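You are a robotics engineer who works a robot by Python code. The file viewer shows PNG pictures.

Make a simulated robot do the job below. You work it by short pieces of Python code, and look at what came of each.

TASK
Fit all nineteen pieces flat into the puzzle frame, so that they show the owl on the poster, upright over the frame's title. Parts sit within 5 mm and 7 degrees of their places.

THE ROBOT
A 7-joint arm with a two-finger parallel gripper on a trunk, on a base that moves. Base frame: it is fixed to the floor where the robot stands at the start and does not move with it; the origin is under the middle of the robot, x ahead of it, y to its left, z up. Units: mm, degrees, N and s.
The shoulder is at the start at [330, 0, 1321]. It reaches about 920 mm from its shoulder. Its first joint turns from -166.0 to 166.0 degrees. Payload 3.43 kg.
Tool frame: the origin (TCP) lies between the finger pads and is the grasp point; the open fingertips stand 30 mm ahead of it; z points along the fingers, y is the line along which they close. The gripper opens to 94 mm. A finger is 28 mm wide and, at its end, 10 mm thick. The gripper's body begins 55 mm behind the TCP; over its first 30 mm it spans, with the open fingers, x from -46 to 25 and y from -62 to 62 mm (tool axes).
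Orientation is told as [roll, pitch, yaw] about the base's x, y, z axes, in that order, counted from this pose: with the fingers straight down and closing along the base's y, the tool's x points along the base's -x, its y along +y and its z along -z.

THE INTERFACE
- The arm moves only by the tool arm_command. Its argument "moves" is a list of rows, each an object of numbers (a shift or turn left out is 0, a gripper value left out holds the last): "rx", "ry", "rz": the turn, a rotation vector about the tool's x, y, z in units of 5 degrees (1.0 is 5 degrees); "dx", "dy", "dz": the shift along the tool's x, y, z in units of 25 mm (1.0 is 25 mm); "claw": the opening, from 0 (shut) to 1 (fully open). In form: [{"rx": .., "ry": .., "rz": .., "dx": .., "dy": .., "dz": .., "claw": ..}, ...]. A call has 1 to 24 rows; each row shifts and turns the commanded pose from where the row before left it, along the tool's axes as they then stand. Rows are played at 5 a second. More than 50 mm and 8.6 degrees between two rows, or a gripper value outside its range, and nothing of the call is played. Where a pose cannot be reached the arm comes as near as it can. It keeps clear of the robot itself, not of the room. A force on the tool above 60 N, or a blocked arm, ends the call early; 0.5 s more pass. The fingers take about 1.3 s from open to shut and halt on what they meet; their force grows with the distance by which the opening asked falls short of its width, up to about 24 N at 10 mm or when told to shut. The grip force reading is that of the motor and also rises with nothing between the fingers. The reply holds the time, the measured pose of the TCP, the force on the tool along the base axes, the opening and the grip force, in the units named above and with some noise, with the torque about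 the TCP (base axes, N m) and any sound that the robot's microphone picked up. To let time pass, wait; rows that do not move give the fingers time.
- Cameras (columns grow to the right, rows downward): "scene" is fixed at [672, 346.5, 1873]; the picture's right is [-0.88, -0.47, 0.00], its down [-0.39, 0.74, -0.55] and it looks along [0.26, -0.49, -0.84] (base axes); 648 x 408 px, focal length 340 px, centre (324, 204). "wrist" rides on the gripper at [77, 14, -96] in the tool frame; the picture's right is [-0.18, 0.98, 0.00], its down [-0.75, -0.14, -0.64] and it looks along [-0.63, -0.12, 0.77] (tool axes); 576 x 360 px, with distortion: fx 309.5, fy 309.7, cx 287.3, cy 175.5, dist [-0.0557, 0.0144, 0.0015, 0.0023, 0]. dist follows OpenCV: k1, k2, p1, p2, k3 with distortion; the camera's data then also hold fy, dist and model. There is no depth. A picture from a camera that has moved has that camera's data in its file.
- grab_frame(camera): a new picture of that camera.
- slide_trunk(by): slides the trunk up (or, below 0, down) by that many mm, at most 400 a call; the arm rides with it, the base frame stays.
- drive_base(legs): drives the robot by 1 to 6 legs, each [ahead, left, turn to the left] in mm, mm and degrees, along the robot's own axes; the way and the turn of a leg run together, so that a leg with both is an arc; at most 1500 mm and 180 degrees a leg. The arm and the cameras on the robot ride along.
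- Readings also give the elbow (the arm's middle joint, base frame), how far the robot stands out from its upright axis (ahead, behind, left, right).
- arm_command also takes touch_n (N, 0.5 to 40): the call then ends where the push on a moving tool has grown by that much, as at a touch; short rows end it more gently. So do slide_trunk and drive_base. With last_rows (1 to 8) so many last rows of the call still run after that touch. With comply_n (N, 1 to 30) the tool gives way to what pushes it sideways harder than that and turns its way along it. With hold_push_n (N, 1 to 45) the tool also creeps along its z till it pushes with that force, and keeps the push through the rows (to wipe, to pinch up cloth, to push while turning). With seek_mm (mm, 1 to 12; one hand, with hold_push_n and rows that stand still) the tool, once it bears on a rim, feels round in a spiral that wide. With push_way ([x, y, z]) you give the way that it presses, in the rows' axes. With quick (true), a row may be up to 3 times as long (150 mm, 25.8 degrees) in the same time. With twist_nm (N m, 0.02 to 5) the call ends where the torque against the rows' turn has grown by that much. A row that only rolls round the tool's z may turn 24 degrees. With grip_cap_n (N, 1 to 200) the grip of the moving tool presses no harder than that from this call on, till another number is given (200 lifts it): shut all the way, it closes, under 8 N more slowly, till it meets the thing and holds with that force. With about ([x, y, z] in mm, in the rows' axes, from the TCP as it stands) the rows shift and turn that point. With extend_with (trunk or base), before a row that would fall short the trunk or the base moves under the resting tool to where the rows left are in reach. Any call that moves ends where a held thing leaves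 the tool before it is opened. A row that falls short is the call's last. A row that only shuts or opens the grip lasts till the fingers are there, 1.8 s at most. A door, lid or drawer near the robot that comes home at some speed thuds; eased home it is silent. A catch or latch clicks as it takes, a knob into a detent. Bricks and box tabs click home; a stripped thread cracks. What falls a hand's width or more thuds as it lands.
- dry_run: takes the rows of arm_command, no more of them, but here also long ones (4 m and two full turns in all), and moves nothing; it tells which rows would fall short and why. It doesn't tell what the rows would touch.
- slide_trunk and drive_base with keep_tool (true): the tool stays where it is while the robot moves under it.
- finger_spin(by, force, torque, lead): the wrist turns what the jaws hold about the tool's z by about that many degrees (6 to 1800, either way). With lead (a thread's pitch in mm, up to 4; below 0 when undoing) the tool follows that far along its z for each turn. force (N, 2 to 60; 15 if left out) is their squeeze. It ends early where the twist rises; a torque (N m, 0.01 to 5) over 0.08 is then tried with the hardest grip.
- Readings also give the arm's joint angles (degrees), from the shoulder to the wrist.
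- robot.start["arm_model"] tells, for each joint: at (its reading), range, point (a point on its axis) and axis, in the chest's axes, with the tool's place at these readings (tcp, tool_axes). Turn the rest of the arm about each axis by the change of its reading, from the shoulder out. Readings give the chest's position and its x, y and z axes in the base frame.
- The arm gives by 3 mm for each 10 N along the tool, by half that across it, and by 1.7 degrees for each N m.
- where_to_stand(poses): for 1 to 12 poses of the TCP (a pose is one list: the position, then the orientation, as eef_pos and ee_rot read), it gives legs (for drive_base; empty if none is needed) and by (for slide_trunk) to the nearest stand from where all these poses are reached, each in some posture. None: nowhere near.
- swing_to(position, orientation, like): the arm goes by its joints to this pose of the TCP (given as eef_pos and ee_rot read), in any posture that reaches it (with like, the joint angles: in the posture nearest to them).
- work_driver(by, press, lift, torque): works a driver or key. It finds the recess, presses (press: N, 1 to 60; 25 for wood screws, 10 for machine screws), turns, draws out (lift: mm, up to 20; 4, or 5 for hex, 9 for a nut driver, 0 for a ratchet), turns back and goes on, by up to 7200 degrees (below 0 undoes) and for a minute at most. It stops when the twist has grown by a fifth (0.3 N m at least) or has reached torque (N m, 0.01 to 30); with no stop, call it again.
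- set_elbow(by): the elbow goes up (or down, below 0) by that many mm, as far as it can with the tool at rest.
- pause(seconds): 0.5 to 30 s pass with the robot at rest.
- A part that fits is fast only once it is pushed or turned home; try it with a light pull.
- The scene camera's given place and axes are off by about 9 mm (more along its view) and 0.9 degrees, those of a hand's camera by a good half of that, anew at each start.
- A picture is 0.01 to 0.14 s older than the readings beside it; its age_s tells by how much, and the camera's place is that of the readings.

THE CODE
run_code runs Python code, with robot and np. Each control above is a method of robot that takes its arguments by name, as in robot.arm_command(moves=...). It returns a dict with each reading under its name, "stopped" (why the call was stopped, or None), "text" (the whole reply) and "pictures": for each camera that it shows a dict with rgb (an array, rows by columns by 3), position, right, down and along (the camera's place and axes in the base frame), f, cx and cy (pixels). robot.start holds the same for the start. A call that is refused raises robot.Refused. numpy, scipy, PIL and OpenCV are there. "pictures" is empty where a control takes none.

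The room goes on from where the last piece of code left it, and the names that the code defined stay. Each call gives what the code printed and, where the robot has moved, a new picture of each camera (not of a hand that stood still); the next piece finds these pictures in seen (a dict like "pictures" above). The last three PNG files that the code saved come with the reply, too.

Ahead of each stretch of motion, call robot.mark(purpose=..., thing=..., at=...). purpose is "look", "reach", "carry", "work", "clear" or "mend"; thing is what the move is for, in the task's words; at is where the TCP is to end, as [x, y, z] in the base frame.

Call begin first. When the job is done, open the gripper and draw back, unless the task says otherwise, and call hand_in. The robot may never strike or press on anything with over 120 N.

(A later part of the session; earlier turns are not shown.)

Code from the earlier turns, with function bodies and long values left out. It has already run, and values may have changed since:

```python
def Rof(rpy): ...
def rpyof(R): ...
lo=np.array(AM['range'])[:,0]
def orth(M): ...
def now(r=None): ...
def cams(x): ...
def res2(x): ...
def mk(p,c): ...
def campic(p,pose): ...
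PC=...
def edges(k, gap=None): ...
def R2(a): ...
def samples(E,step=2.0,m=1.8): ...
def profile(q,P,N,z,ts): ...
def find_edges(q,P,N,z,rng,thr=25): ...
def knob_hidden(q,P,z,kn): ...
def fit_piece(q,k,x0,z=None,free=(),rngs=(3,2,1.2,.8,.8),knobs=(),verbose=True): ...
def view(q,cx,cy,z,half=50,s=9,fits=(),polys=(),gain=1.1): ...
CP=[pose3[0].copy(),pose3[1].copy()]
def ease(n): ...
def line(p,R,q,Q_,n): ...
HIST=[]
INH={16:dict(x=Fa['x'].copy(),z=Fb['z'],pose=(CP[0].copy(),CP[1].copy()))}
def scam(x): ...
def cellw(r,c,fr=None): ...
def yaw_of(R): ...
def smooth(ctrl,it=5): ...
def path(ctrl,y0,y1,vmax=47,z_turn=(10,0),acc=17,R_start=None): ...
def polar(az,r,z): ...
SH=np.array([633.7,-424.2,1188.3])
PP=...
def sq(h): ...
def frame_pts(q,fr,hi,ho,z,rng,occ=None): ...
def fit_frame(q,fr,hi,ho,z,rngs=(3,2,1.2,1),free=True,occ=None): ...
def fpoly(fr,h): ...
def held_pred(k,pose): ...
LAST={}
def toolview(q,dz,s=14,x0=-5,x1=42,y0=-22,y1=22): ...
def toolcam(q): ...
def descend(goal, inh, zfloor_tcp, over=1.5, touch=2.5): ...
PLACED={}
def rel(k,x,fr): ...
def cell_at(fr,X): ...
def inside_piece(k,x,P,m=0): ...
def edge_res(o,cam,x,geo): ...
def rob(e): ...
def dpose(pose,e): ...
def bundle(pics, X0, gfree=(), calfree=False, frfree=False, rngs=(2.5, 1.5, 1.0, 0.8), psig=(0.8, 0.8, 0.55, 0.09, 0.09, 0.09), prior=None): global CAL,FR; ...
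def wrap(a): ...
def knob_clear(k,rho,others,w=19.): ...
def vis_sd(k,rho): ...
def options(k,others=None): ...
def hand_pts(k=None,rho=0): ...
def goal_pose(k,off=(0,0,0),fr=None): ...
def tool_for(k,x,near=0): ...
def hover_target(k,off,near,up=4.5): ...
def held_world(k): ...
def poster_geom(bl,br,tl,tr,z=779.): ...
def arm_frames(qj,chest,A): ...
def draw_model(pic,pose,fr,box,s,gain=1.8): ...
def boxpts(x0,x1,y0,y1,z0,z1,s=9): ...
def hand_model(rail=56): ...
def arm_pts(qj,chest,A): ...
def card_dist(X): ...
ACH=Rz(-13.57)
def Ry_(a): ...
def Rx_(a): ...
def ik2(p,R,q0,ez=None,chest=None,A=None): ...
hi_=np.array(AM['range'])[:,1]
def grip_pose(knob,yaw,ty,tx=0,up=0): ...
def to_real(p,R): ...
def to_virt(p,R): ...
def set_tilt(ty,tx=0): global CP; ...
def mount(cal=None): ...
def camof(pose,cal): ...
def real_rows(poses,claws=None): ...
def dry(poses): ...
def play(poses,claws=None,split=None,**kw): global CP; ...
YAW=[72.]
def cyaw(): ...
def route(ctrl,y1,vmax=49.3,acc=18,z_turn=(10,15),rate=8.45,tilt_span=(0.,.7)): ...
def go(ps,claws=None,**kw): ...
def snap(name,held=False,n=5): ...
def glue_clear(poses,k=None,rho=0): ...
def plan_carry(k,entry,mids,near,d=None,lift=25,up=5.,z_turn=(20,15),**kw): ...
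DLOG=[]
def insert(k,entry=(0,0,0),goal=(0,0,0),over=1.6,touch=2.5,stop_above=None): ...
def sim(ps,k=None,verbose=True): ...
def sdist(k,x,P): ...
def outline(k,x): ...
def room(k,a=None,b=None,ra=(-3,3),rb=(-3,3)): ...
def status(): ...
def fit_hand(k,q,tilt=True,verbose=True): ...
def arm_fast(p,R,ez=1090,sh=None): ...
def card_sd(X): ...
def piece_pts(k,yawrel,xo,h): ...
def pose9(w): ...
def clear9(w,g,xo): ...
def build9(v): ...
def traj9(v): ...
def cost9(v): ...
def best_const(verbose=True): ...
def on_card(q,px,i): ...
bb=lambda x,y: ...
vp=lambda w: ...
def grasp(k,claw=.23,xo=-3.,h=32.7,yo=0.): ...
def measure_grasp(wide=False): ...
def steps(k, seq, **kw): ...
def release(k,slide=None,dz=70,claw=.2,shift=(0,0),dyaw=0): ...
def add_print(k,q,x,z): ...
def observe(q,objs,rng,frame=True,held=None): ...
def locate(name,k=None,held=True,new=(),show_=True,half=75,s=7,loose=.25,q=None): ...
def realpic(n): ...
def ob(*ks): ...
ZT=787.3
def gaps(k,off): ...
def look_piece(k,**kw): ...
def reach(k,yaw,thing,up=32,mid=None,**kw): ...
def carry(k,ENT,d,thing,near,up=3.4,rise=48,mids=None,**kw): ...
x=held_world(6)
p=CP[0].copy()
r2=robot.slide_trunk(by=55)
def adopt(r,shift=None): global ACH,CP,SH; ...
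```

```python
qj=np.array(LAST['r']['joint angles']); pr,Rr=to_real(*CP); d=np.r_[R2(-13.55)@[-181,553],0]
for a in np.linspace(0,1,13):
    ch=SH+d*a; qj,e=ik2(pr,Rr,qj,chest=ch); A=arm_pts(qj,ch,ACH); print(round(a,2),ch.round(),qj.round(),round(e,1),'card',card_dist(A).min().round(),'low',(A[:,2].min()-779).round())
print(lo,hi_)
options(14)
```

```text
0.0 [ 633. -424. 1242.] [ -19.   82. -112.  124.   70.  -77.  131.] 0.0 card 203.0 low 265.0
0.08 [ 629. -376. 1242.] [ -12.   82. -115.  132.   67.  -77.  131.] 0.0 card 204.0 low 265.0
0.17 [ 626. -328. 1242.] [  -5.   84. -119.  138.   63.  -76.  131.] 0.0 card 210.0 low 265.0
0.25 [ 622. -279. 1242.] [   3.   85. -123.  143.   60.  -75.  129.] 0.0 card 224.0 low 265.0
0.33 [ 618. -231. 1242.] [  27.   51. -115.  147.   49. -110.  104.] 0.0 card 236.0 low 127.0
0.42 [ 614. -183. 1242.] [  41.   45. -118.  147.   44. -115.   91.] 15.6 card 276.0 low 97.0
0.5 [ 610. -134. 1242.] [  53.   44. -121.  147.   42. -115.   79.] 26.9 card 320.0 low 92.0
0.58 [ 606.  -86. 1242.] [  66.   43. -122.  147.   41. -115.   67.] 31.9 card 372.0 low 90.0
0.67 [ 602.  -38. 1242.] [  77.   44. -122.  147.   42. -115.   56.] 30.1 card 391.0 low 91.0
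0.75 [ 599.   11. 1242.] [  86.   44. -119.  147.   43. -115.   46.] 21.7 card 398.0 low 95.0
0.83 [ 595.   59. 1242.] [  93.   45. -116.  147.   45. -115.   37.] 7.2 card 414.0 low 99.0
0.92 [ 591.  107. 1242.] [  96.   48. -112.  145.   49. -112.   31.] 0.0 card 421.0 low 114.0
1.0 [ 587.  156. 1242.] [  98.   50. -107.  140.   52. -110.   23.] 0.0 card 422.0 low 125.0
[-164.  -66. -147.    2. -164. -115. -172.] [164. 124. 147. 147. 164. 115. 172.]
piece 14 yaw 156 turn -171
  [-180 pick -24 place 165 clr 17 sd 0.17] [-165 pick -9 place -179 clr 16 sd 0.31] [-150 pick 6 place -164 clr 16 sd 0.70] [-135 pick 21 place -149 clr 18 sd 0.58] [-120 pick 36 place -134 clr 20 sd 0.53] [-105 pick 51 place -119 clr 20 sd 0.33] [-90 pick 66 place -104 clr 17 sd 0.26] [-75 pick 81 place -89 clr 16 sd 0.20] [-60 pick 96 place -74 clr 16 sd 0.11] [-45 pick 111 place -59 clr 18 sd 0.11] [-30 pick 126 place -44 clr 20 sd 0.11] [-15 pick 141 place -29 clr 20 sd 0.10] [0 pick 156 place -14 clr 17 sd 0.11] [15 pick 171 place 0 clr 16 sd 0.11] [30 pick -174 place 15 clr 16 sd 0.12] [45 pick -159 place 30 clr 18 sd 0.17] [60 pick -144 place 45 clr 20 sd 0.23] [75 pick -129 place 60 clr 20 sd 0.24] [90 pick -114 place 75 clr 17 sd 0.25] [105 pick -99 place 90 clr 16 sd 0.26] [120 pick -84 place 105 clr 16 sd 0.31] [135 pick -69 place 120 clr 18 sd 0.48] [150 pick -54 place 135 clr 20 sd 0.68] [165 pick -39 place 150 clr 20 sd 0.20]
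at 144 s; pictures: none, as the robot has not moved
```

```python
def simlegs(legs,ez=1178):
    qj=np.array(LAST['r']['joint angles']); pr,Rr=to_real(*CP); c0=SH.copy()
    for L in legs:
        d=np.r_[R2(-13.55)@L[:2],0]
        for a in np.linspace(0,1,7)[1:]:
            ch=c0+d*a; qj,e=ik2(pr,Rr,qj,ez=ez,chest=ch); A=arm_pts(qj,ch,ACH); print(round(a,2),ch.round(),'r',np.linalg.norm((ch-pr)[:2]).round(),qj.round(),round(e,1),'card',card_dist(A).min().round(),'low',(A[:,2].min()-779).round())
        c0=c0+d
simlegs([[-190,270,0],[9,283,0]])
for k in (14,3,2,8,11,13,1,0,10,5,4): print(k,np.round(PP[k]),round(np.linalg.norm(np.array(PP[k][:2])-[587,156])),'slot r',round(np.linalg.norm(cellw(*PC[k][1])-[587,156])))
```

```text
0.17 [ 613. -373. 1242.] r 392.0 [ -11.   83. -115.  130.   68.  -76.  128.] 0.0 card 216.0 low 265.0
0.33 [ 593. -322. 1242.] r 365.0 [  -1.   83. -117.  135.   65.  -77.  124.] 0.0 card 236.0 low 265.0
0.5 [ 573. -271. 1242.] r 346.0 [   8.   83. -119.  138.   63.  -77.  118.] 0.0 card 266.0 low 265.0
0.67 [ 552. -220. 1242.] r 334.0 [  18.   83. -120.  140.   62.  -77.  110.] 0.0 card 305.0 low 265.0
0.83 [ 532. -168. 1242.] r 331.0 [  28.   83. -120.  141.   61.  -77.  101.] 0.0 card 354.0 low 265.0
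1.0 [ 512. -117. 1242.] r 337.0 [  37.   83. -120.  140.   62.  -77.   91.] 0.0 card 405.0 low 265.0
0.17 [ 524.  -72. 1242.] r 319.0 [  46.   83. -122.  143.   60.  -77.   85.] 0.0 card 424.0 low 265.0
0.33 [ 537.  -26. 1242.] r 307.0 [  55.   83. -123.  144.   59.  -77.   78.] 0.0 card 425.0 low 265.0
0.5 [ 549.   19. 1242.] r 303.0 [  64.   83. -123.  145.   58.  -77.   70.] 0.0 card 425.0 low 265.0
0.67 [ 562.   65. 1242.] r 306.0 [  73.   83. -123.  145.   58.  -77.   60.] 0.0 card 424.0 low 265.0
0.83 [ 574.  110. 1242.] r 315.0 [  81.   83. -122.  143.   60.  -77.   51.] 0.0 card 423.0 low 265.0
1.0 [ 587.  156. 1242.] r 332.0 [  87.   83. -120.  141.   62.  -77.   41.] 0.0 card 422.0 low 265.0
14 [ 802 -255  156] 464 slot r 375
3 [937.  98. -99.] 355 slot r 333
2 [1066   80 -105] 485 slot r 360
8 [1063. -122.    4.] 551 slot r 394
11 [ 949. -310.   90.] 590 slot r 420
13 [ 872. -297.  -15.] 535 slot r 456
1 [1173.   64.  -17.] 593 slot r 456
0 [1266   17 -133] 693 slot r 427
10 [1066. -282. -153.] 649 slot r 423
5 [878. 147. -13.] 291 slot r 450
4 [857.  90. -99.] 278 slot r 461
at 144 s; pictures: none, as the robot has not moved
```

```python
robot.mark(purpose='reach',thing='remaining puzzle pieces (stand that reaches them)',at=list(CP[0]))
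r2=robot.drive_base(legs=[[-190,270,0],[9,283,0]],keep_tool=True)
print(r2['text']); c_old=CP[0].copy(); adopt(r2); print('moved',CP[0]-c_old)
```

```text
time: 157.5
eef_pos: [845.7, -53.8, 882.2]
ee_rot: [-0.1, 0.1, 3.3]
contact_force: [0.2, 0.0, 0.5]
torque: [0.02, -0.01, 0.0]
gripper_width: 19.0
gripper_force: 0.0
joint angles: [65.8, 112.0, -144.7, 140.2, 57.6, -39.7, 61.6]
elbow: [676.1, -186.2, 1353.2]
trunk travel left (down, up): [-439.0, 171.0]
robot x, y, heading: [266.7, 238.4, -13.9]
stands out: [677.0, 450.0, 320.0, 400.0]
chest position: [591.1, 157.8, 1241.6]
chest axes: [[0.9715, -0.237, -0.0002], [0.237, 0.9715, 0.0002], [0.0001, -0.0002, 1.0]]
pose [845.8 -54.8 881.5] [-0.09  0.09  3.28] SH [ 591.1  157.8 1241.6] q [65.8, 112.0, -144.7, 140.2, 57.6, -39.7, 61.6] elbow [676.1, -186.2, 1353.2]
moved [ 3.00297947  0.59292362 -0.47502385]
at 158 s; pictures: scene, wrist
```

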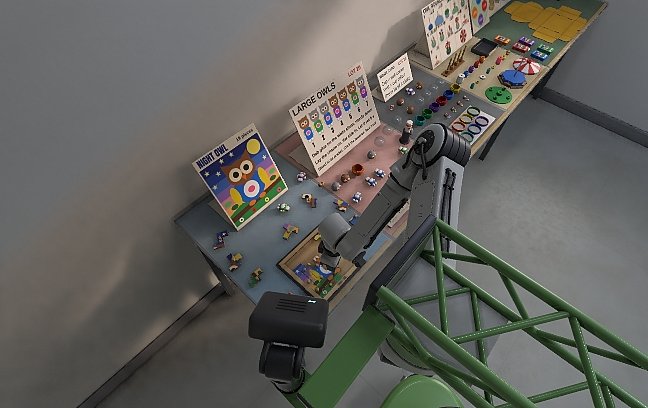

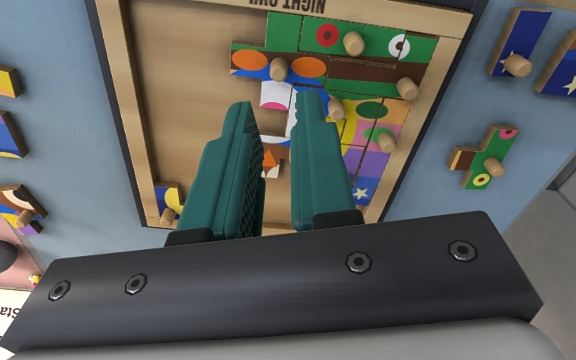

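```python
locate('v6b',6,held=False,show_=False); print(DLOG[-12:])
CP=[LAST['r']['pose'][0].copy(),Rof([0,0,yaw_of(LAST['r']['pose'][1])])]; YAW[0]=yaw_of(CP[1]); DF=np.array([0,0,0.])
print(PC[14],PP[14])
for y in (96,111,-24):
    pre=np.r_[np.array(PP[14][:2])-R2(y)@[-3,0],ZT+55]; m=(CP[0]+pre)/2; m[2]=max(CP[0][2],pre[2]+32)+4
    ps=route([CP[0],m,pre+[0,0,32],pre],y,z_turn=(0,12)); dry(ps); o=sim(ps,verbose=False); print(y,o.min(0).round(),o[-1].round())
```

```text
located [845.88 -54.57 882.01] [-0.12  0.11  3.25] shift [0.05 0.21 0.5 ] sd [0.11 0.14 0.07] vs cmd [0.05 0.21 0.5 ] [-0.03  0.01 -0.03]
[('h9', array([-2.23, -0.82, -0.64]), np.float64(-0.01)), ('i9', array([-2.44, -1.4 , -1.21]), np.float64(0.28)), ('d9', array([-1.78, -0.32, -0.47]), np.float64(0.25)), ('v9', array([-2.17, -0.71, -0.54]), np.float64(0.24)), ('h12', array([1.24, 0.21, 0.5 ]), np.float64(-0.03)), ('d12', array([ 1.68, -0.11,  0.59]), np.float64(-0.16)), ('v12', array([1.59, 0.3 , 0.12]), np.float64(-0.23)), ('v12', array([1.63, 0.27, 0.19]), array([-0.15,  0.06, -0.23])), ('h6', array([ 1.81, -0.02,  0.32]), array([-0.21,  0.16, -0.2 ])), ('d6', array([2.04, 0.32, 0.35]), array([-0.13,  0.13, -0.29])), ('v6', array([2.79, 0.65, 0.17]), array([-0.14,  0.1 , -0.23])), ('v6b', array([0.05, 0.21, 0.5 ]), array([-0.03,  0.01, -0.03]))]
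([(6, 6), (6, 5), (5, 5), (5, 4)], (5, 5)) (802, -255, 156)
14 rows, max step 16.9 mm 8.28 deg: every row is in reach
96 [ 297.  360.  402.   33.  225.    0.  -80. 1330.] [ 297.  360.  402.   33.  225.    0.  -79. 1330.]
16 rows, max step 14.5 mm 8.16 deg: every row is in reach
111 [ 297.  361.  396.   33.  225.    0.  -95. 1330.] [ 297.  361.  396.   33.  225.    0.  -94. 1330.]
8 rows, max step 36.6 mm 5.24 deg: every row is in reach
-24 [ 296.  356.  441.   33.  225.    0.   39. 1330.] [ 296.  356.  441.   33.  225.    0.   40. 1330.]
at 158 s; pictures: scene, wrist
```

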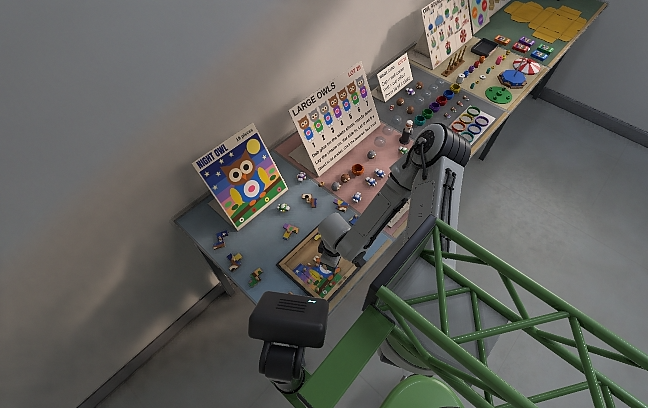

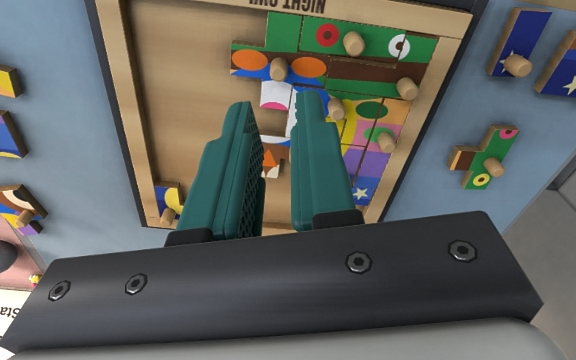

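```python
ps=reach(14,96,'puzzle piece (belly, Z shape)'); r=go(ps,[.23]*len(ps)); look_piece(14)
```

```text
14 rows, max step 16.9 mm 8.28 deg: every row is in reach
min clearances [297. 360. 402.  33. 225.] ik 0.0 q7 -79.0
t 161.5 at [ 800.3 -251.   845.4] [-0.09  0.   95.83] meas-cmd [-1.4  1.   3.1] [ 0.01 -0.09 -0.17] F [0.7, -1.0, -0.5] w 21.7 0.0 q [90.5, 95.0, -129.2, 114.4, 76.7, -52.4, -82.8] el [530.0, -209.0, 1257.0]
   >> joints allow a turn about the tool's z of: [290.0, -90.0]
piece 14 [ 800.07 -253.82  156.  ] z 787.3 gap 0.58 rms 0.10 n 65/66 sd [0.05 0.06 0.14]
piece at [ 800.03 -253.98  156.07] dz -0.41 offset [-0.22 -2.96] above 57.7 rho -60.24
at 161 s; pictures: scene, wrist, a.png
```

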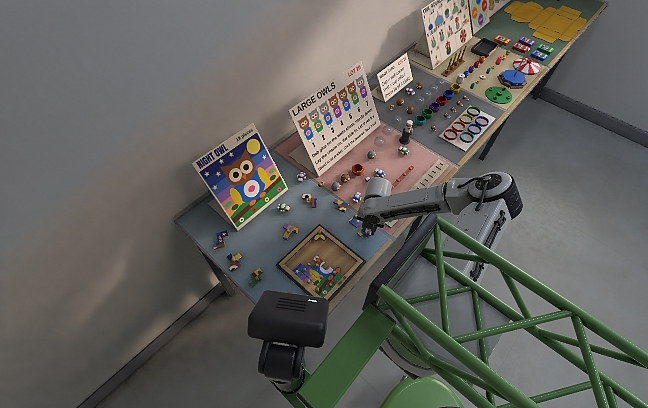

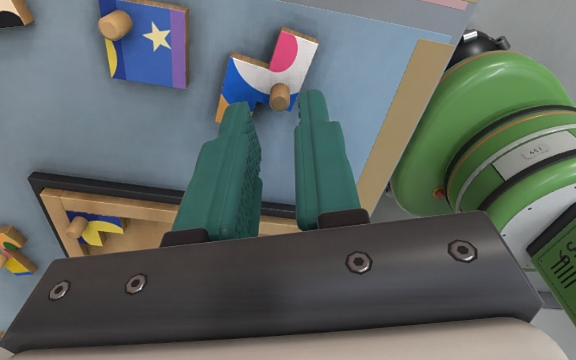

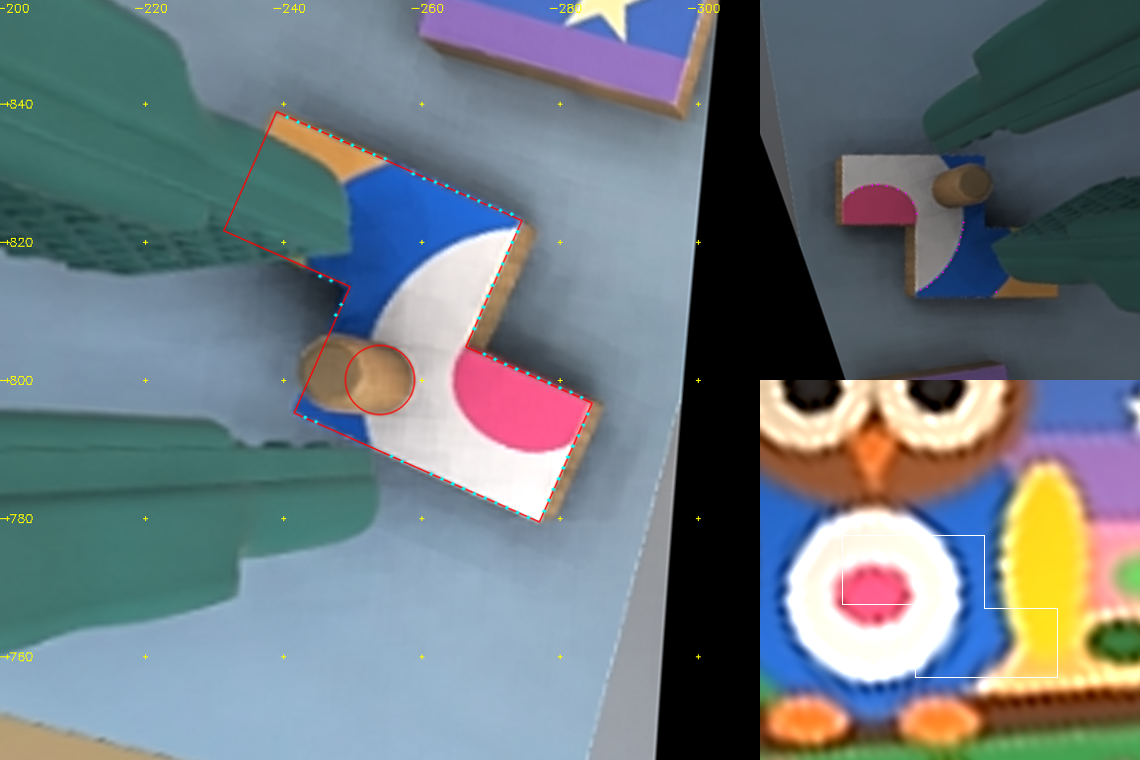

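```python
pc,Rc=now(); print(pc,rpyof(Rc),CP[0],LAST['r']['chest position'],LAST['r']['eef_pos'],LAST['vis'][0])
for h in HIST[-14:]: print(np.round(np.array(h[2]['eef_pos'])-h[0],1), h[2]['chest position'])
```

```text
[ 799.30975691 -250.92742615  845.41159781] [-0.07163077  0.00483458 95.85563558] [ 801.68641461 -252.01643431  842.3       ] [591.5, 159.0, 1248.4] [801.2, -251.1, 845.4] [ 800.25487865 -251.01371246  844.99611963]
[-0.4 -8.7 -3.2] [632.6, -424.2, 1189.1]
[ 0.8 -8.  -2.2] [632.5, -424.2, 1189.1]
[ 0.3 -7.6 -2.5] [633.4, -423.6, 1190.2]
[-2.7  1.4 -2. ] [633.0, -424.6, 1191.8]
[-2.1  0.8 -1.2] [633.0, -424.6, 1191.8]
[1.2 1.9 0.4] [633.0, -423.4, 1191.6]
[1.8 0.3 1.5] [633.0, -423.4, 1191.6]
[3.  1.3 0.1] [632.8, -423.6, 1188.6]
[2.3 0.7 0. ] [633.3, -423.2, 1191.5]
[ 3.   1.6 -1.5] [633.3, -423.1, 1191.5]
[ 1.9  1.8 -0.1] [632.2, -422.8, 1189.6]
[2.6 2.5 0.6] [632.1, -422.8, 1189.6]
[2.5 1.5 0.3] [632.2, -422.8, 1189.6]
[-0.5  0.9  3.1] [591.5, 159.0, 1248.4]
at 161 s; pictures: none, as the robot has not moved
```

```python
r=grasp(14,xo=-4); ENT=room(14,b=-1.6); print(gaps(14,(0.6,0.6,0)))
```

```text
t 164.2 at [ 801.1 -250.4  819.2] [-0.09  0.12 95.81] meas-cmd [0.  0.6 1.9] [-0.11 -0.1  -0.19] F [0.3, 0.2, 2.6] w 9.1 23.5 q [91.4, 89.8, -128.5, 112.0, 72.9, -54.9, -83.4] el [523.0, -210.0, 1224.0]
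   >> mean force: [-0.01, 0.16, 0.2]
   >> joints allow a turn about the tool's z of: [300.0, -90.0]
piece 14 [-3.52  0.05 59.91] z -32.1 gap 0.58 rms 0.08 n 55/55 sd [0.06 0.06 0.15]
in hand [-3.52  0.05 59.91 32.05] expected yaw 60.24 heights [32.7  31.86 31.77]
best entry [ 0.  -1.6 -0.3] gap 1.00 {18: 1.0, 7: 2.38, 6: 1.03}
{'wall': 41.482, 16: 60.79, 15: 29.107, 18: 0.512, 7: 0.228, 9: 28.754, 12: 30.213, 6: 0.555}
at 164 s; pictures: scene, wrist, a.png
```

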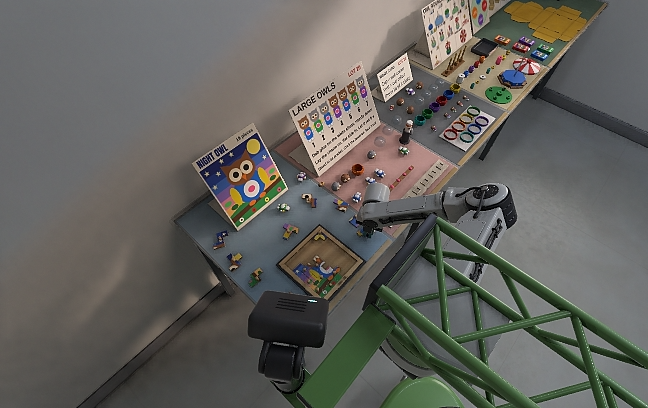

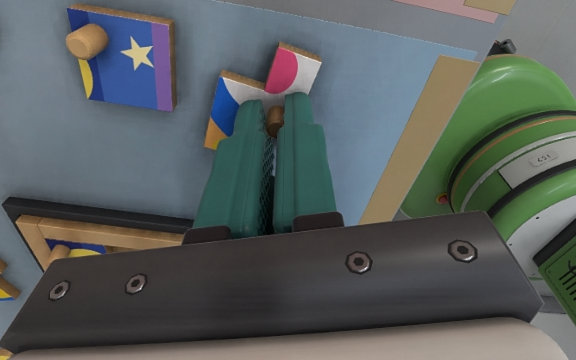

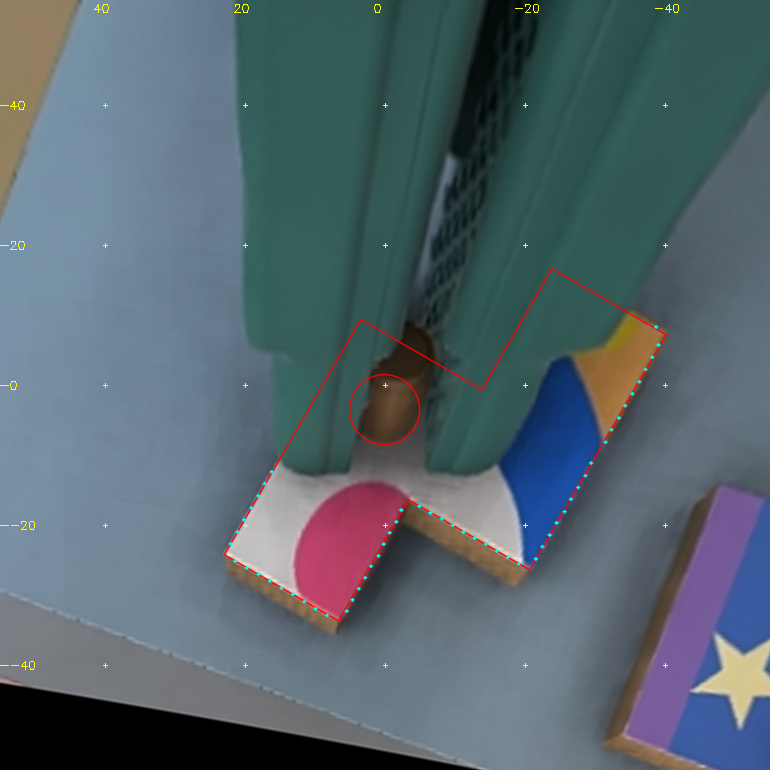

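```python
DF=np.array([0,0,.5]); ps=carry(14,ENT,(0,1),'puzzle piece (belly, Z shape)',-74); print(len(ps),LAST['split']); print(np.array([np.r_[p,yaw_of(R)] for p,R in ps]).round(1))
```

```text
30 rows, max step 8.5 mm 8.05 deg: every row is in reach
min clearances [292. 353. 400.   7.  80.] ik 0.0 q7 87.0 yaw -75
30 27
[[ 801.1 -251.   825.8   96. ]
 [ 801.3 -250.5  834.4   96. ]
 [ 802.4 -248.2  842.4   91.2]
 [ 804.6 -243.3  849.1   83.1]
 [ 807.4 -237.2  854.2   75.1]
 [ 810.5 -230.5  858.5   67. ]
 [ 813.7 -223.5  862.3   59. ]
 [ 817.  -216.4  865.7   50.9]
 [ 820.3 -209.2  868.9   42.9]
 [ 823.7 -201.9  871.7   34.8]
 [ 827.1 -194.4  874.1   26.7]
 [ 830.5 -186.9  876.3   18.7]
 [ 834.  -179.3  878.    10.6]
 [ 837.6 -171.7  879.4    2.6]
 [ 841.2 -164.   880.3   -5.5]
 [ 844.7 -156.3  880.9  -13.5]
 [ 848.3 -148.5  881.   -21.6]
 [ 851.9 -140.8  880.6  -29.6]
 [ 855.5 -133.1  879.9  -37.7]
 [ 859.1 -125.4  878.7  -45.7]
 [ 862.6 -117.8  877.2  -53.8]
 [ 866.1 -110.3  875.   -61.8]
 [ 869.5 -103.1  872.   -69.9]
 [ 872.4  -96.9  867.   -74.7]
 [ 874.   -93.5  859.4  -74.7]
 [ 874.3  -92.9  851.   -74.7]
 [ 874.3  -92.9  842.4  -74.7]
 [ 874.5  -92.   838.9  -74.7]
 [ 874.6  -91.5  836.8  -74.7]
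 [ 874.7  -91.2  835.4  -74.7]]
at 164 s; pictures: scene, wrist
```

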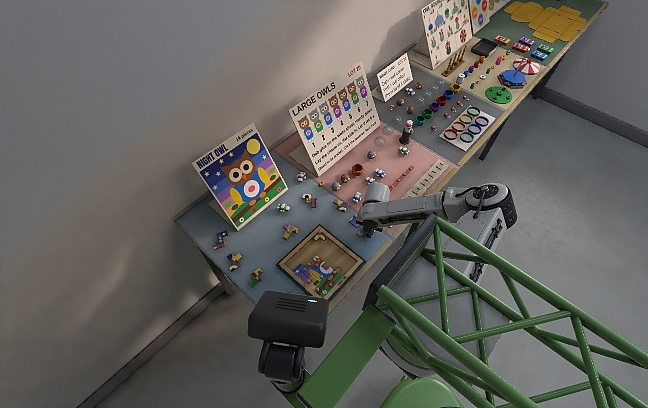

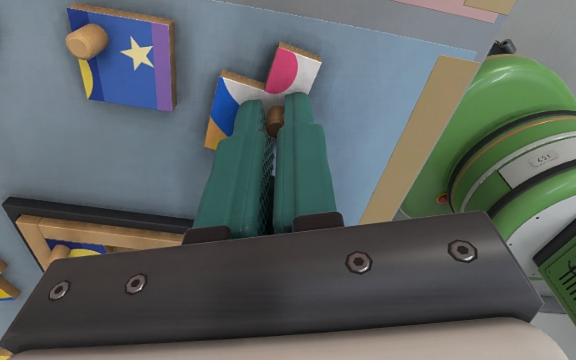

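```python
r=go(ps,split=24); locate('h14',14)
```

```text
t 169.5 at [872.9 -96.3 867. ] [ -0.27  -0.01 -74.45] meas-cmd [0.4 0.6 0. ] [-0.08  0.26  0.27] F [0.5, -0.2, -0.1] w 9.1 24.1 q [90.4, 68.2, -111.5, 130.4, 59.9, -89.3, 105.2] el [540.0, -181.0, 1096.0]
   >> joints allow a turn about the tool's z of: [80.0, -300.0]
t 171.0 at [875.2 -89.2 835.8] [ -0.31  -0.02 -74.48] meas-cmd [0.4 1.9 0.3] [-0.1   0.3   0.24] F [-0.8, -0.4, -1.2] w 9.1 24.5 q [89.8, 66.0, -115.4, 127.5, 55.9, -86.7, 105.1] el [545.0, -173.0, 1082.0]
   >> joints allow a turn about the tool's z of: [90.0, -300.0]
located [875.4  -89.97 836.15] [ -0.36   0.03 -74.49] shift [ 0.25 -0.75  0.39] sd [0.11 0.11 0.06] vs cmd [0.69 1.19 0.74] [-0.07  0.36  0.23]
   in hand now [-3.31 -0.11 59.95] 6dof [-3.53  0.02 60.03 31.69 -0.17  0.58] was [-3.52  0.05 59.91 32.05]
   held piece vs slot [ 0.18 -1.17 -0.07] top above placed tops 11.6
at 171 s; pictures: scene, wrist, a.png
```

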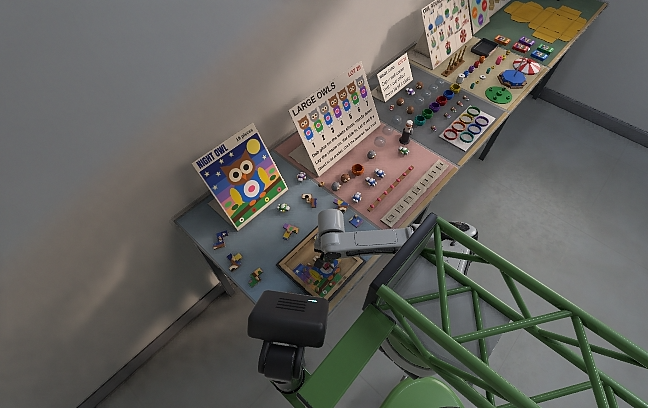

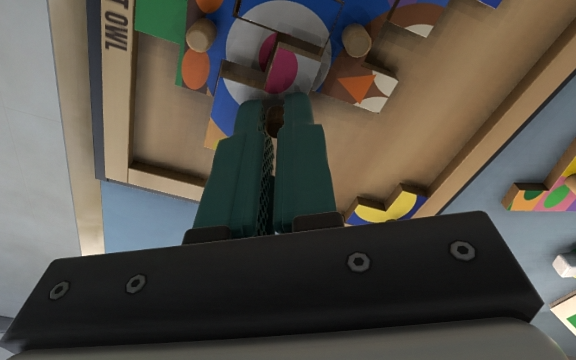

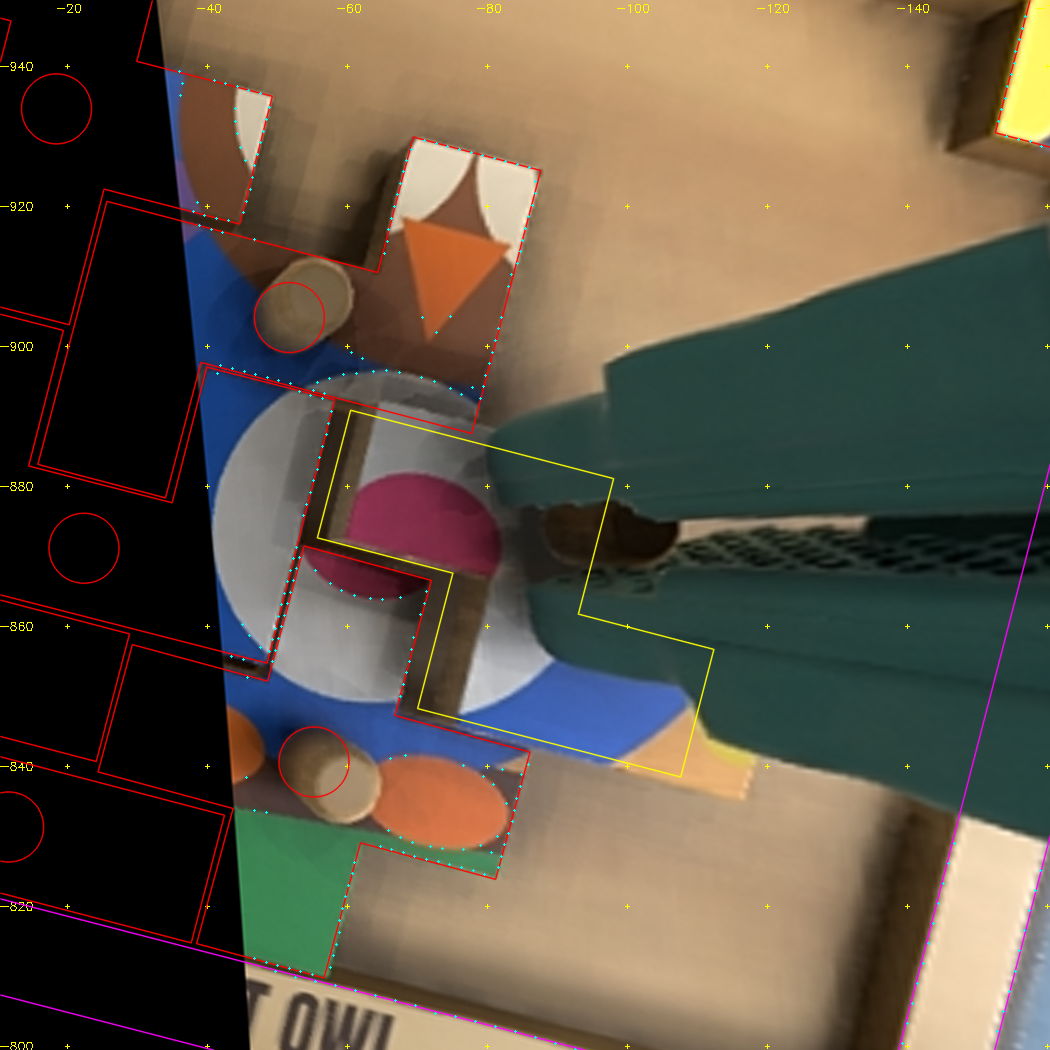

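```python
INH[14][:3]=[-3.45,0,59.95]; INH[14][3]=31.9; print(gaps(14,(.15,-1.2,-.1)),gaps(14,(.6,.55,-.1)))
r=insert(14,(0.12,-1.2,-0.1),(0.6,0.6,-0.1)); locate('d14',14)
```

```text
{'wall': 39.701, 16: 62.574, 15: 30.643, 18: 0.802, 7: 2.169, 9: 29.786, 12: 31.149, 6: 1.247} {'wall': 41.431, 16: 60.824, 15: 29.096, 18: 0.355, 7: 0.42, 9: 28.814, 12: 30.224, 6: 0.608}
correction [-0.24 -0.03] -0.07 above entry 3.4
t 173.7 at [876.  -89.1 824. ] [ -0.35   0.09 -74.46] meas-cmd [0.6 0.4 2. ] [-0.    0.36  0.33] F [-0.6, -0.1, 0.7] w 9.1 23.7 q [89.7, 65.0, -116.5, 126.3, 54.6, -85.9, 104.7] el [547.0, -171.0, 1077.0]
   >> joints allow a turn about the tool's z of: [90.0, -300.0]
STOPPED stopped in row 10: the force on the tool changed by as much as was asked; the commanded po (of 10)
located [875.83 -88.74 824.51] [ -0.35   0.07 -74.51] shift [-0.16  0.35  0.47] sd [0.1  0.11 0.06] vs cmd [0.44 0.76 0.47] [-0.02  0.36  0.28]
   in hand now [-3.36 -0.12 59.94] 6dof [-3.45 -0.07 59.99 31.78  0.01  0.36] was [-3.45  0.   59.95 31.9 ]
   held piece vs slot [ 0.27  0.06 -0.05] top above placed tops 0.1
at 174 s; pictures: scene, wrist, a.png
```

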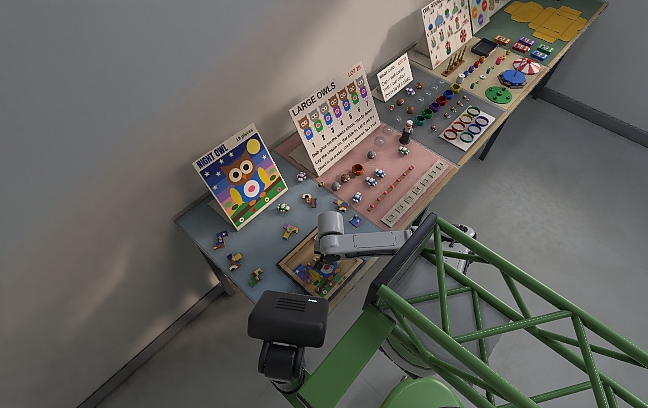

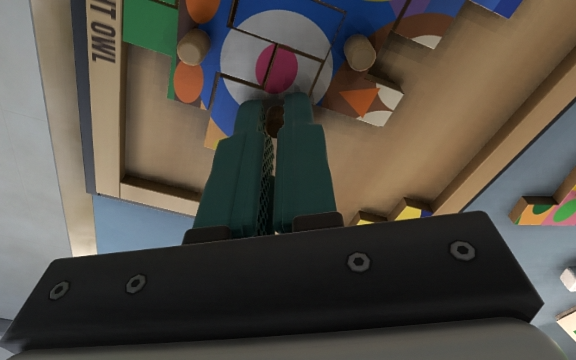

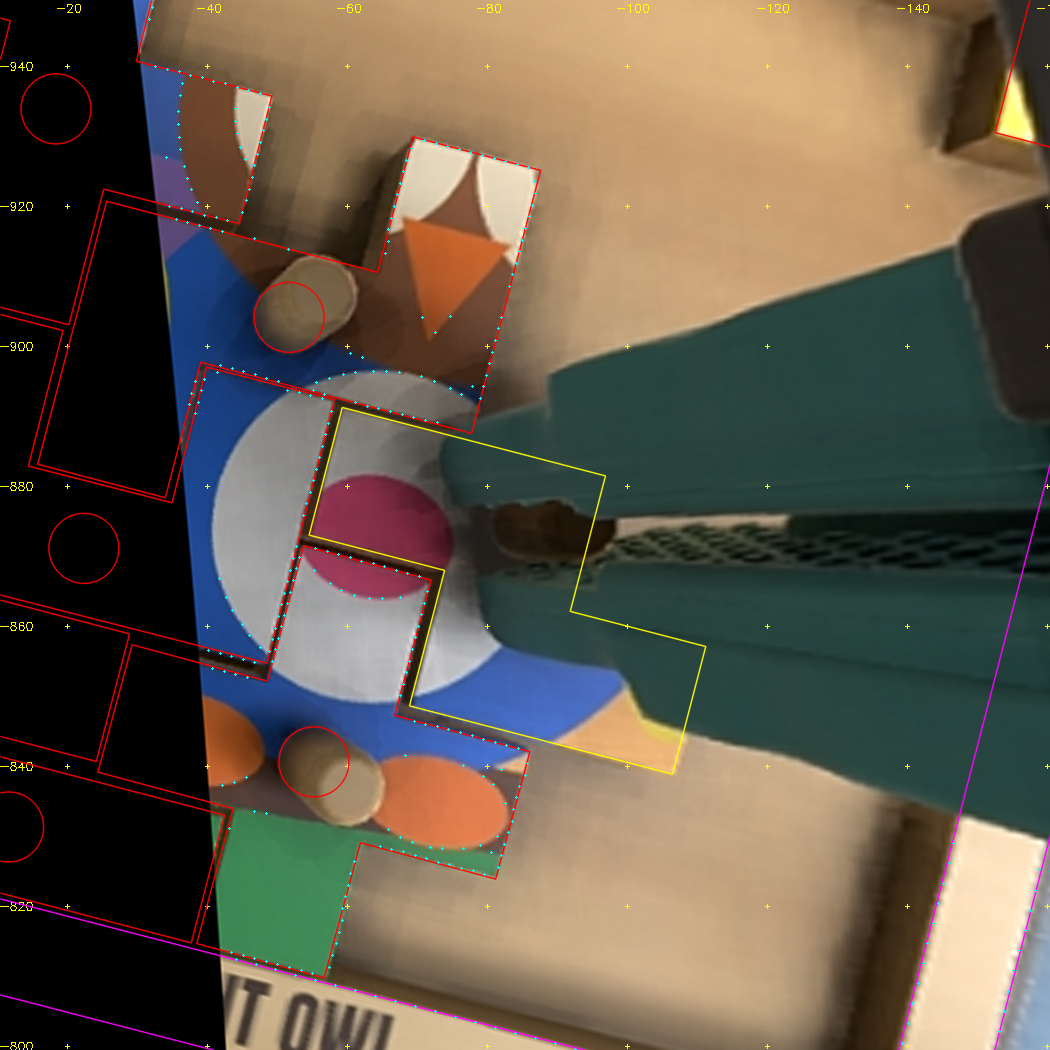

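```python
r=release(14,slide=(0.1,0.8,0),dz=62,dyaw=-8); locate('v14',14,held=False,new=(14,),loose=.4); status(); options(3)
print(gaps(3,(-.2,0,0)))
```

```text
t 176.2 at [875.7 -85.3 888. ] [ -0.17  -0.27 -82.95] meas-cmd [-0.   3.5  1.7] [-0.28  0.13 -0.16] F [-0.4, 0.3, 0.6] w 19.3 0.0 q [90.1, 66.8, -108.3, 133.0, 60.8, -93.5, 115.0] el [546.0, -180.0, 1090.0]
   >> joints allow a turn about the tool's z of: [70.0, -310.0]
located [876.18 -85.93 887.39] [ -0.18  -0.22 -82.91] shift [ 0.5  -0.64 -0.65] sd [0.17 0.17 0.07] vs cmd [0.5  2.83 1.05] [-0.24  0.15 -0.12]
   piece 7 n 26 [0.85 0.49 0.2 ] was [0.99 0.17 0.2 ] sd [0.29 0.2  0.35]
   piece 6 n 105 [-0.36  0.96 -0.71] was [-0.32  0.71 -0.55] sd [0.09 0.11 0.17]
   piece 14 n 103 [-0.69  1.37 -0.55] was [ 0.37  0.86 -0.05] sd [0.08 0.11 0.17]
{16: [1.3, 0.6, 0.1], 15: [0.8, -0.2, 0.2], 17: [0.6, -0.4, -0.2], 18: [0.3, 0.0, -0.2], 7: [0.9, 0.5, 0.2], 9: [1.5, 0.2, -0.1], 12: [-0.3, 0.6, -0.1], 6: [-0.4, 1.0, -0.7], 14: [-0.7, 1.4, -0.5]}
piece 3 yaw -99 turn 85
  [-180 pick 80 place 165 clr 17 sd 0.13] [-165 pick 95 place -179 clr 16 sd 0.12] [-150 pick 110 place -164 clr 19 sd 0.12] [-135 pick 125 place -149 clr 20 sd 0.15] [-120 pick 140 place -134 clr 20 sd 0.19] [-105 pick 155 place -119 clr 20 sd 0.19] [-90 pick 170 place -104 clr 20 sd 0.19] [-75 pick -174 place -89 clr 17 sd 0.20] [-60 pick -159 place -74 clr 16 sd 0.23] [-45 pick -144 place -59 clr 18 sd 0.35] [-30 pick -129 place -44 clr 20 sd 0.67] [-15 pick -114 place -29 clr 20 sd 0.21] [0 pick -99 place -14 clr 17 sd 0.18] [15 pick -84 place 0 clr 16 sd 0.17] [30 pick -69 place 15 clr 19 sd 0.15] [45 pick -54 place 30 clr 20 sd 0.23] [60 pick -39 place 45 clr 20 sd 0.53] [75 pick -24 place 60 clr 20 sd 0.33] [90 pick -9 place 75 clr 20 sd 0.26] [105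 pick 5 place 90 clr 17 sd 0.20] [120 pick 20 place 105 clr 16 sd 0.19] [135 pick 35 place 120 clr 18 sd 0.19] [150 pick 50 place 135 clr 20 sd 0.19] [165 pick 65 place 150 clr 20 sd 0.14]
{'wall': 0.682, 18: 46.323, 7: 30.71, 12: 21.39, 6: 0.275, 14: 0.033}
at 176 s; pictures: scene, wrist, a.png
```

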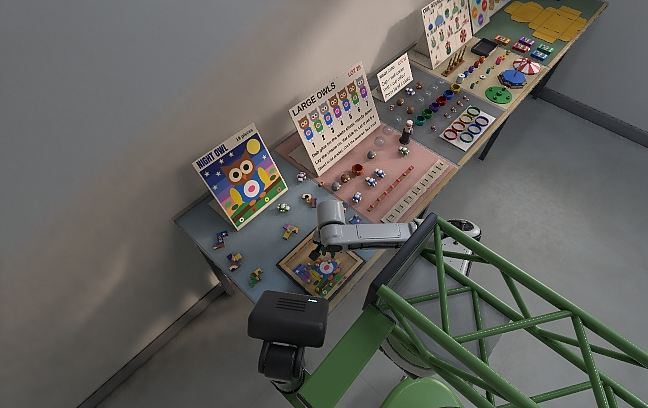

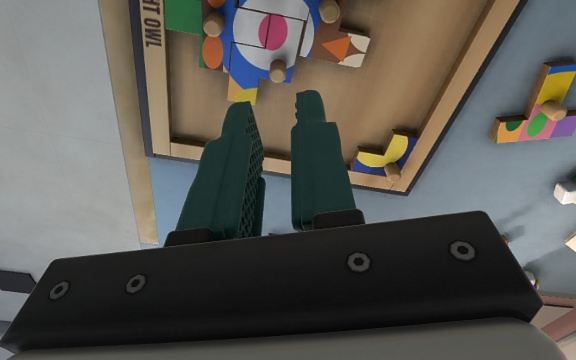

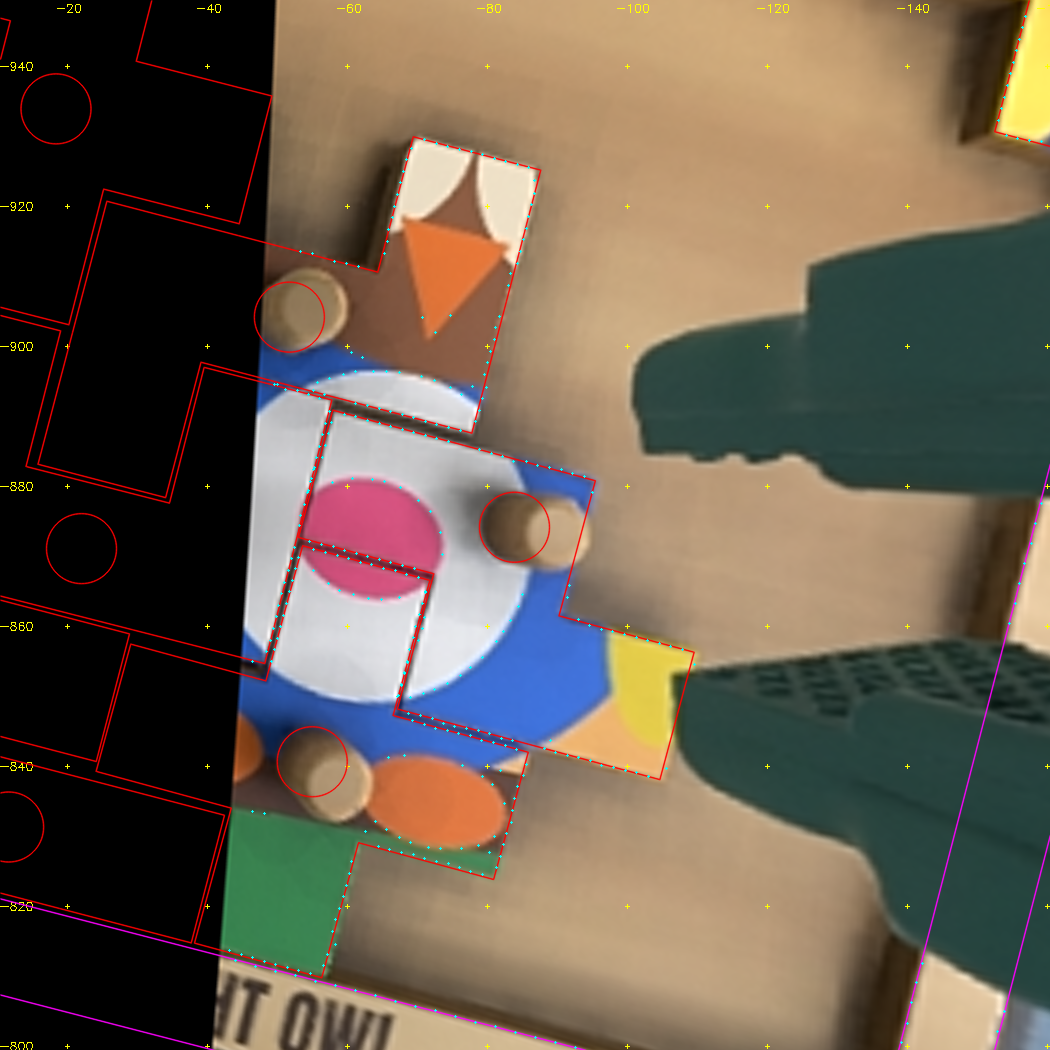

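```python
DF=np.array([0.5,1.5,.6]); ps=reach(3,-84,'puzzle piece (grass, T shape)'); r=go(ps,[.23]*len(ps)); look_piece(3)
```

```text
7 rows, max step 44.9 mm 0.29 deg: every row is in reach
min clearances [295. 361. 575.  33. 150.] ik 0.0 q7 141.0
t 178.0 at [936.6  96.1 841.3] [ -0.35  -0.34 -84.05] meas-cmd [-0.6  2.1 -1. ] [-0.38  0.31 -0.05] F [-0.6, 0.3, 0.4] w 21.3 0.0 q [65.8, 55.3, -113.2, 131.9, 49.7, -98.4, 140.8] el [680.0, -127.0, 1023.0]
   >> joints allow a turn about the tool's z of: [40.0, -340.0]
piece 3 [937.91  98.54 -99.32] z 787.3 gap 0.58 rms 0.12 n 51/53 sd [0.08 0.07 0.2 ]
piece at [937.95  98.58 -99.3 ] dz -0.15 offset [1.37 2.52] above 53.9 rho 15.25
at 178 s; pictures: scene, wrist, a.png
```

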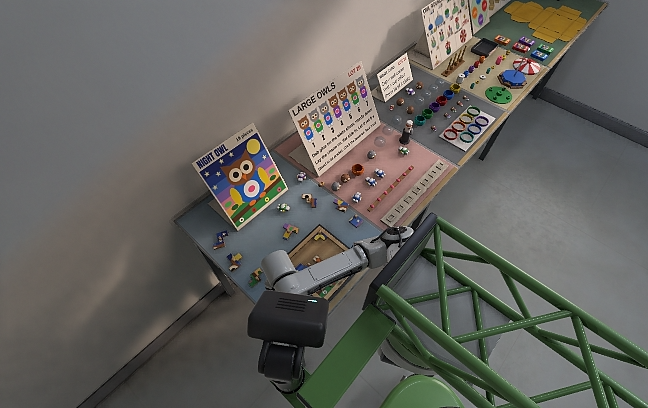

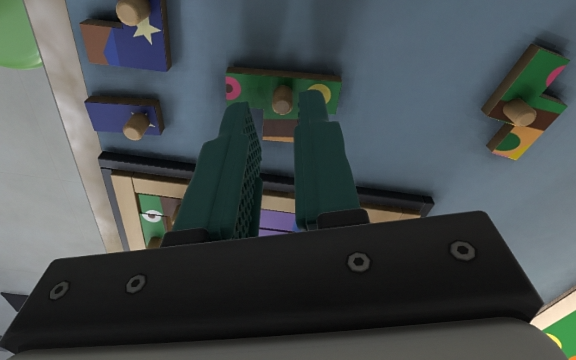

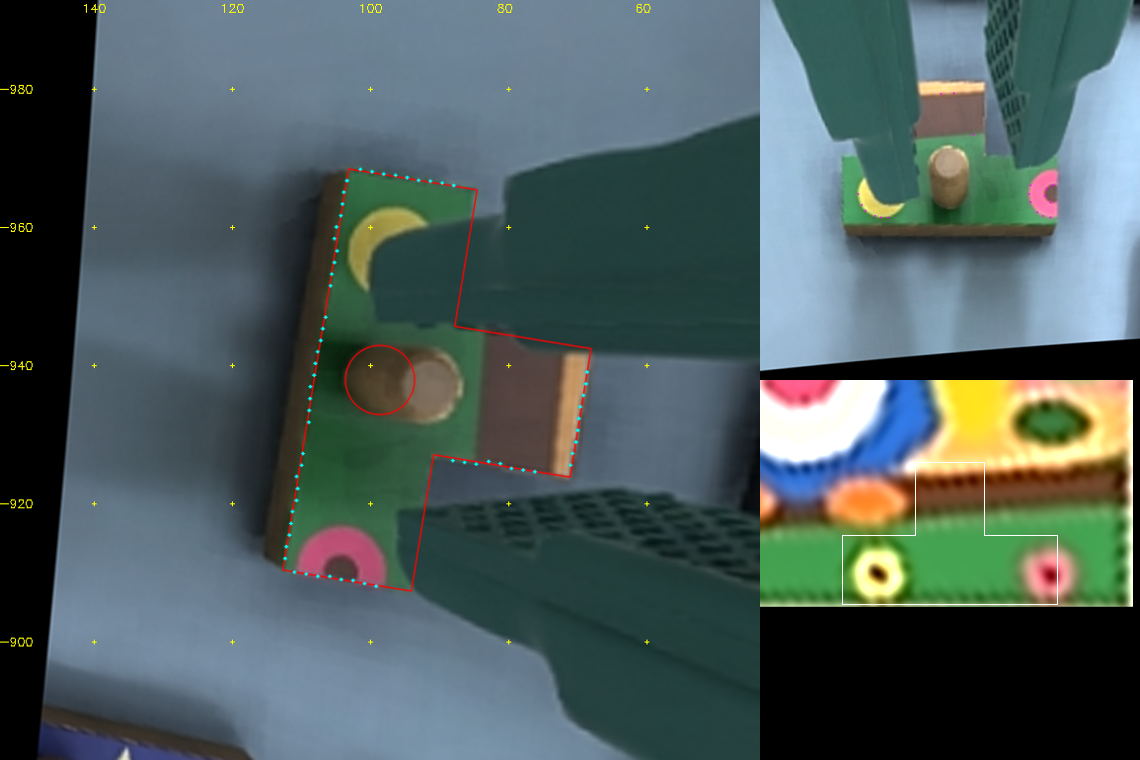

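```python
r=grasp(3,xo=-4); ENT=room(3,a=1.2,rb=(-20.5,-17)); print(gaps(3,(-.55,-10,-.2)),gaps(3,(-.55,1.0,-.2)))
```

```text
t 180.2 at [938.9  94.  821.2] [ -0.3   -0.37 -84.02] meas-cmd [-0.1  1.6  0.1] [-0.4   0.26 -0.02] F [0.0, 0.3, -0.6] w 8.7 24.0 q [66.2, 54.1, -115.3, 129.1, 47.4, -96.2, 139.3] el [674.0, -120.0, 1016.0]
   >> mean force: [0.01, -0.15, -0.3]
   >> joints allow a turn about the tool's z of: [50.0, -340.0]
piece 3 [ -4.37   0.06 -15.02] z -33.1 gap 0.58 rms 0.11 n 37/40 sd [0.08 0.08 0.25]
in hand [ -4.37   0.06 -15.02  33.11] expected yaw -15.25 heights [32.7  33.93 32.86]
best entry [  1.2 -19.5  -0. ] gap 1.36 {'wall': 1.38, 6: 1.36, 14: 1.94}
{'wall': 0.23, 18: 51.951, 7: 38.511, 12: 31.395, 6: 0.549, 14: 0.375} {'wall': 0.23, 18: 46.208, 7: 30.228, 12: 20.395, 6: 0.588, 14: 0.414}
at 180 s; pictures: scene, wrist, a.png
```

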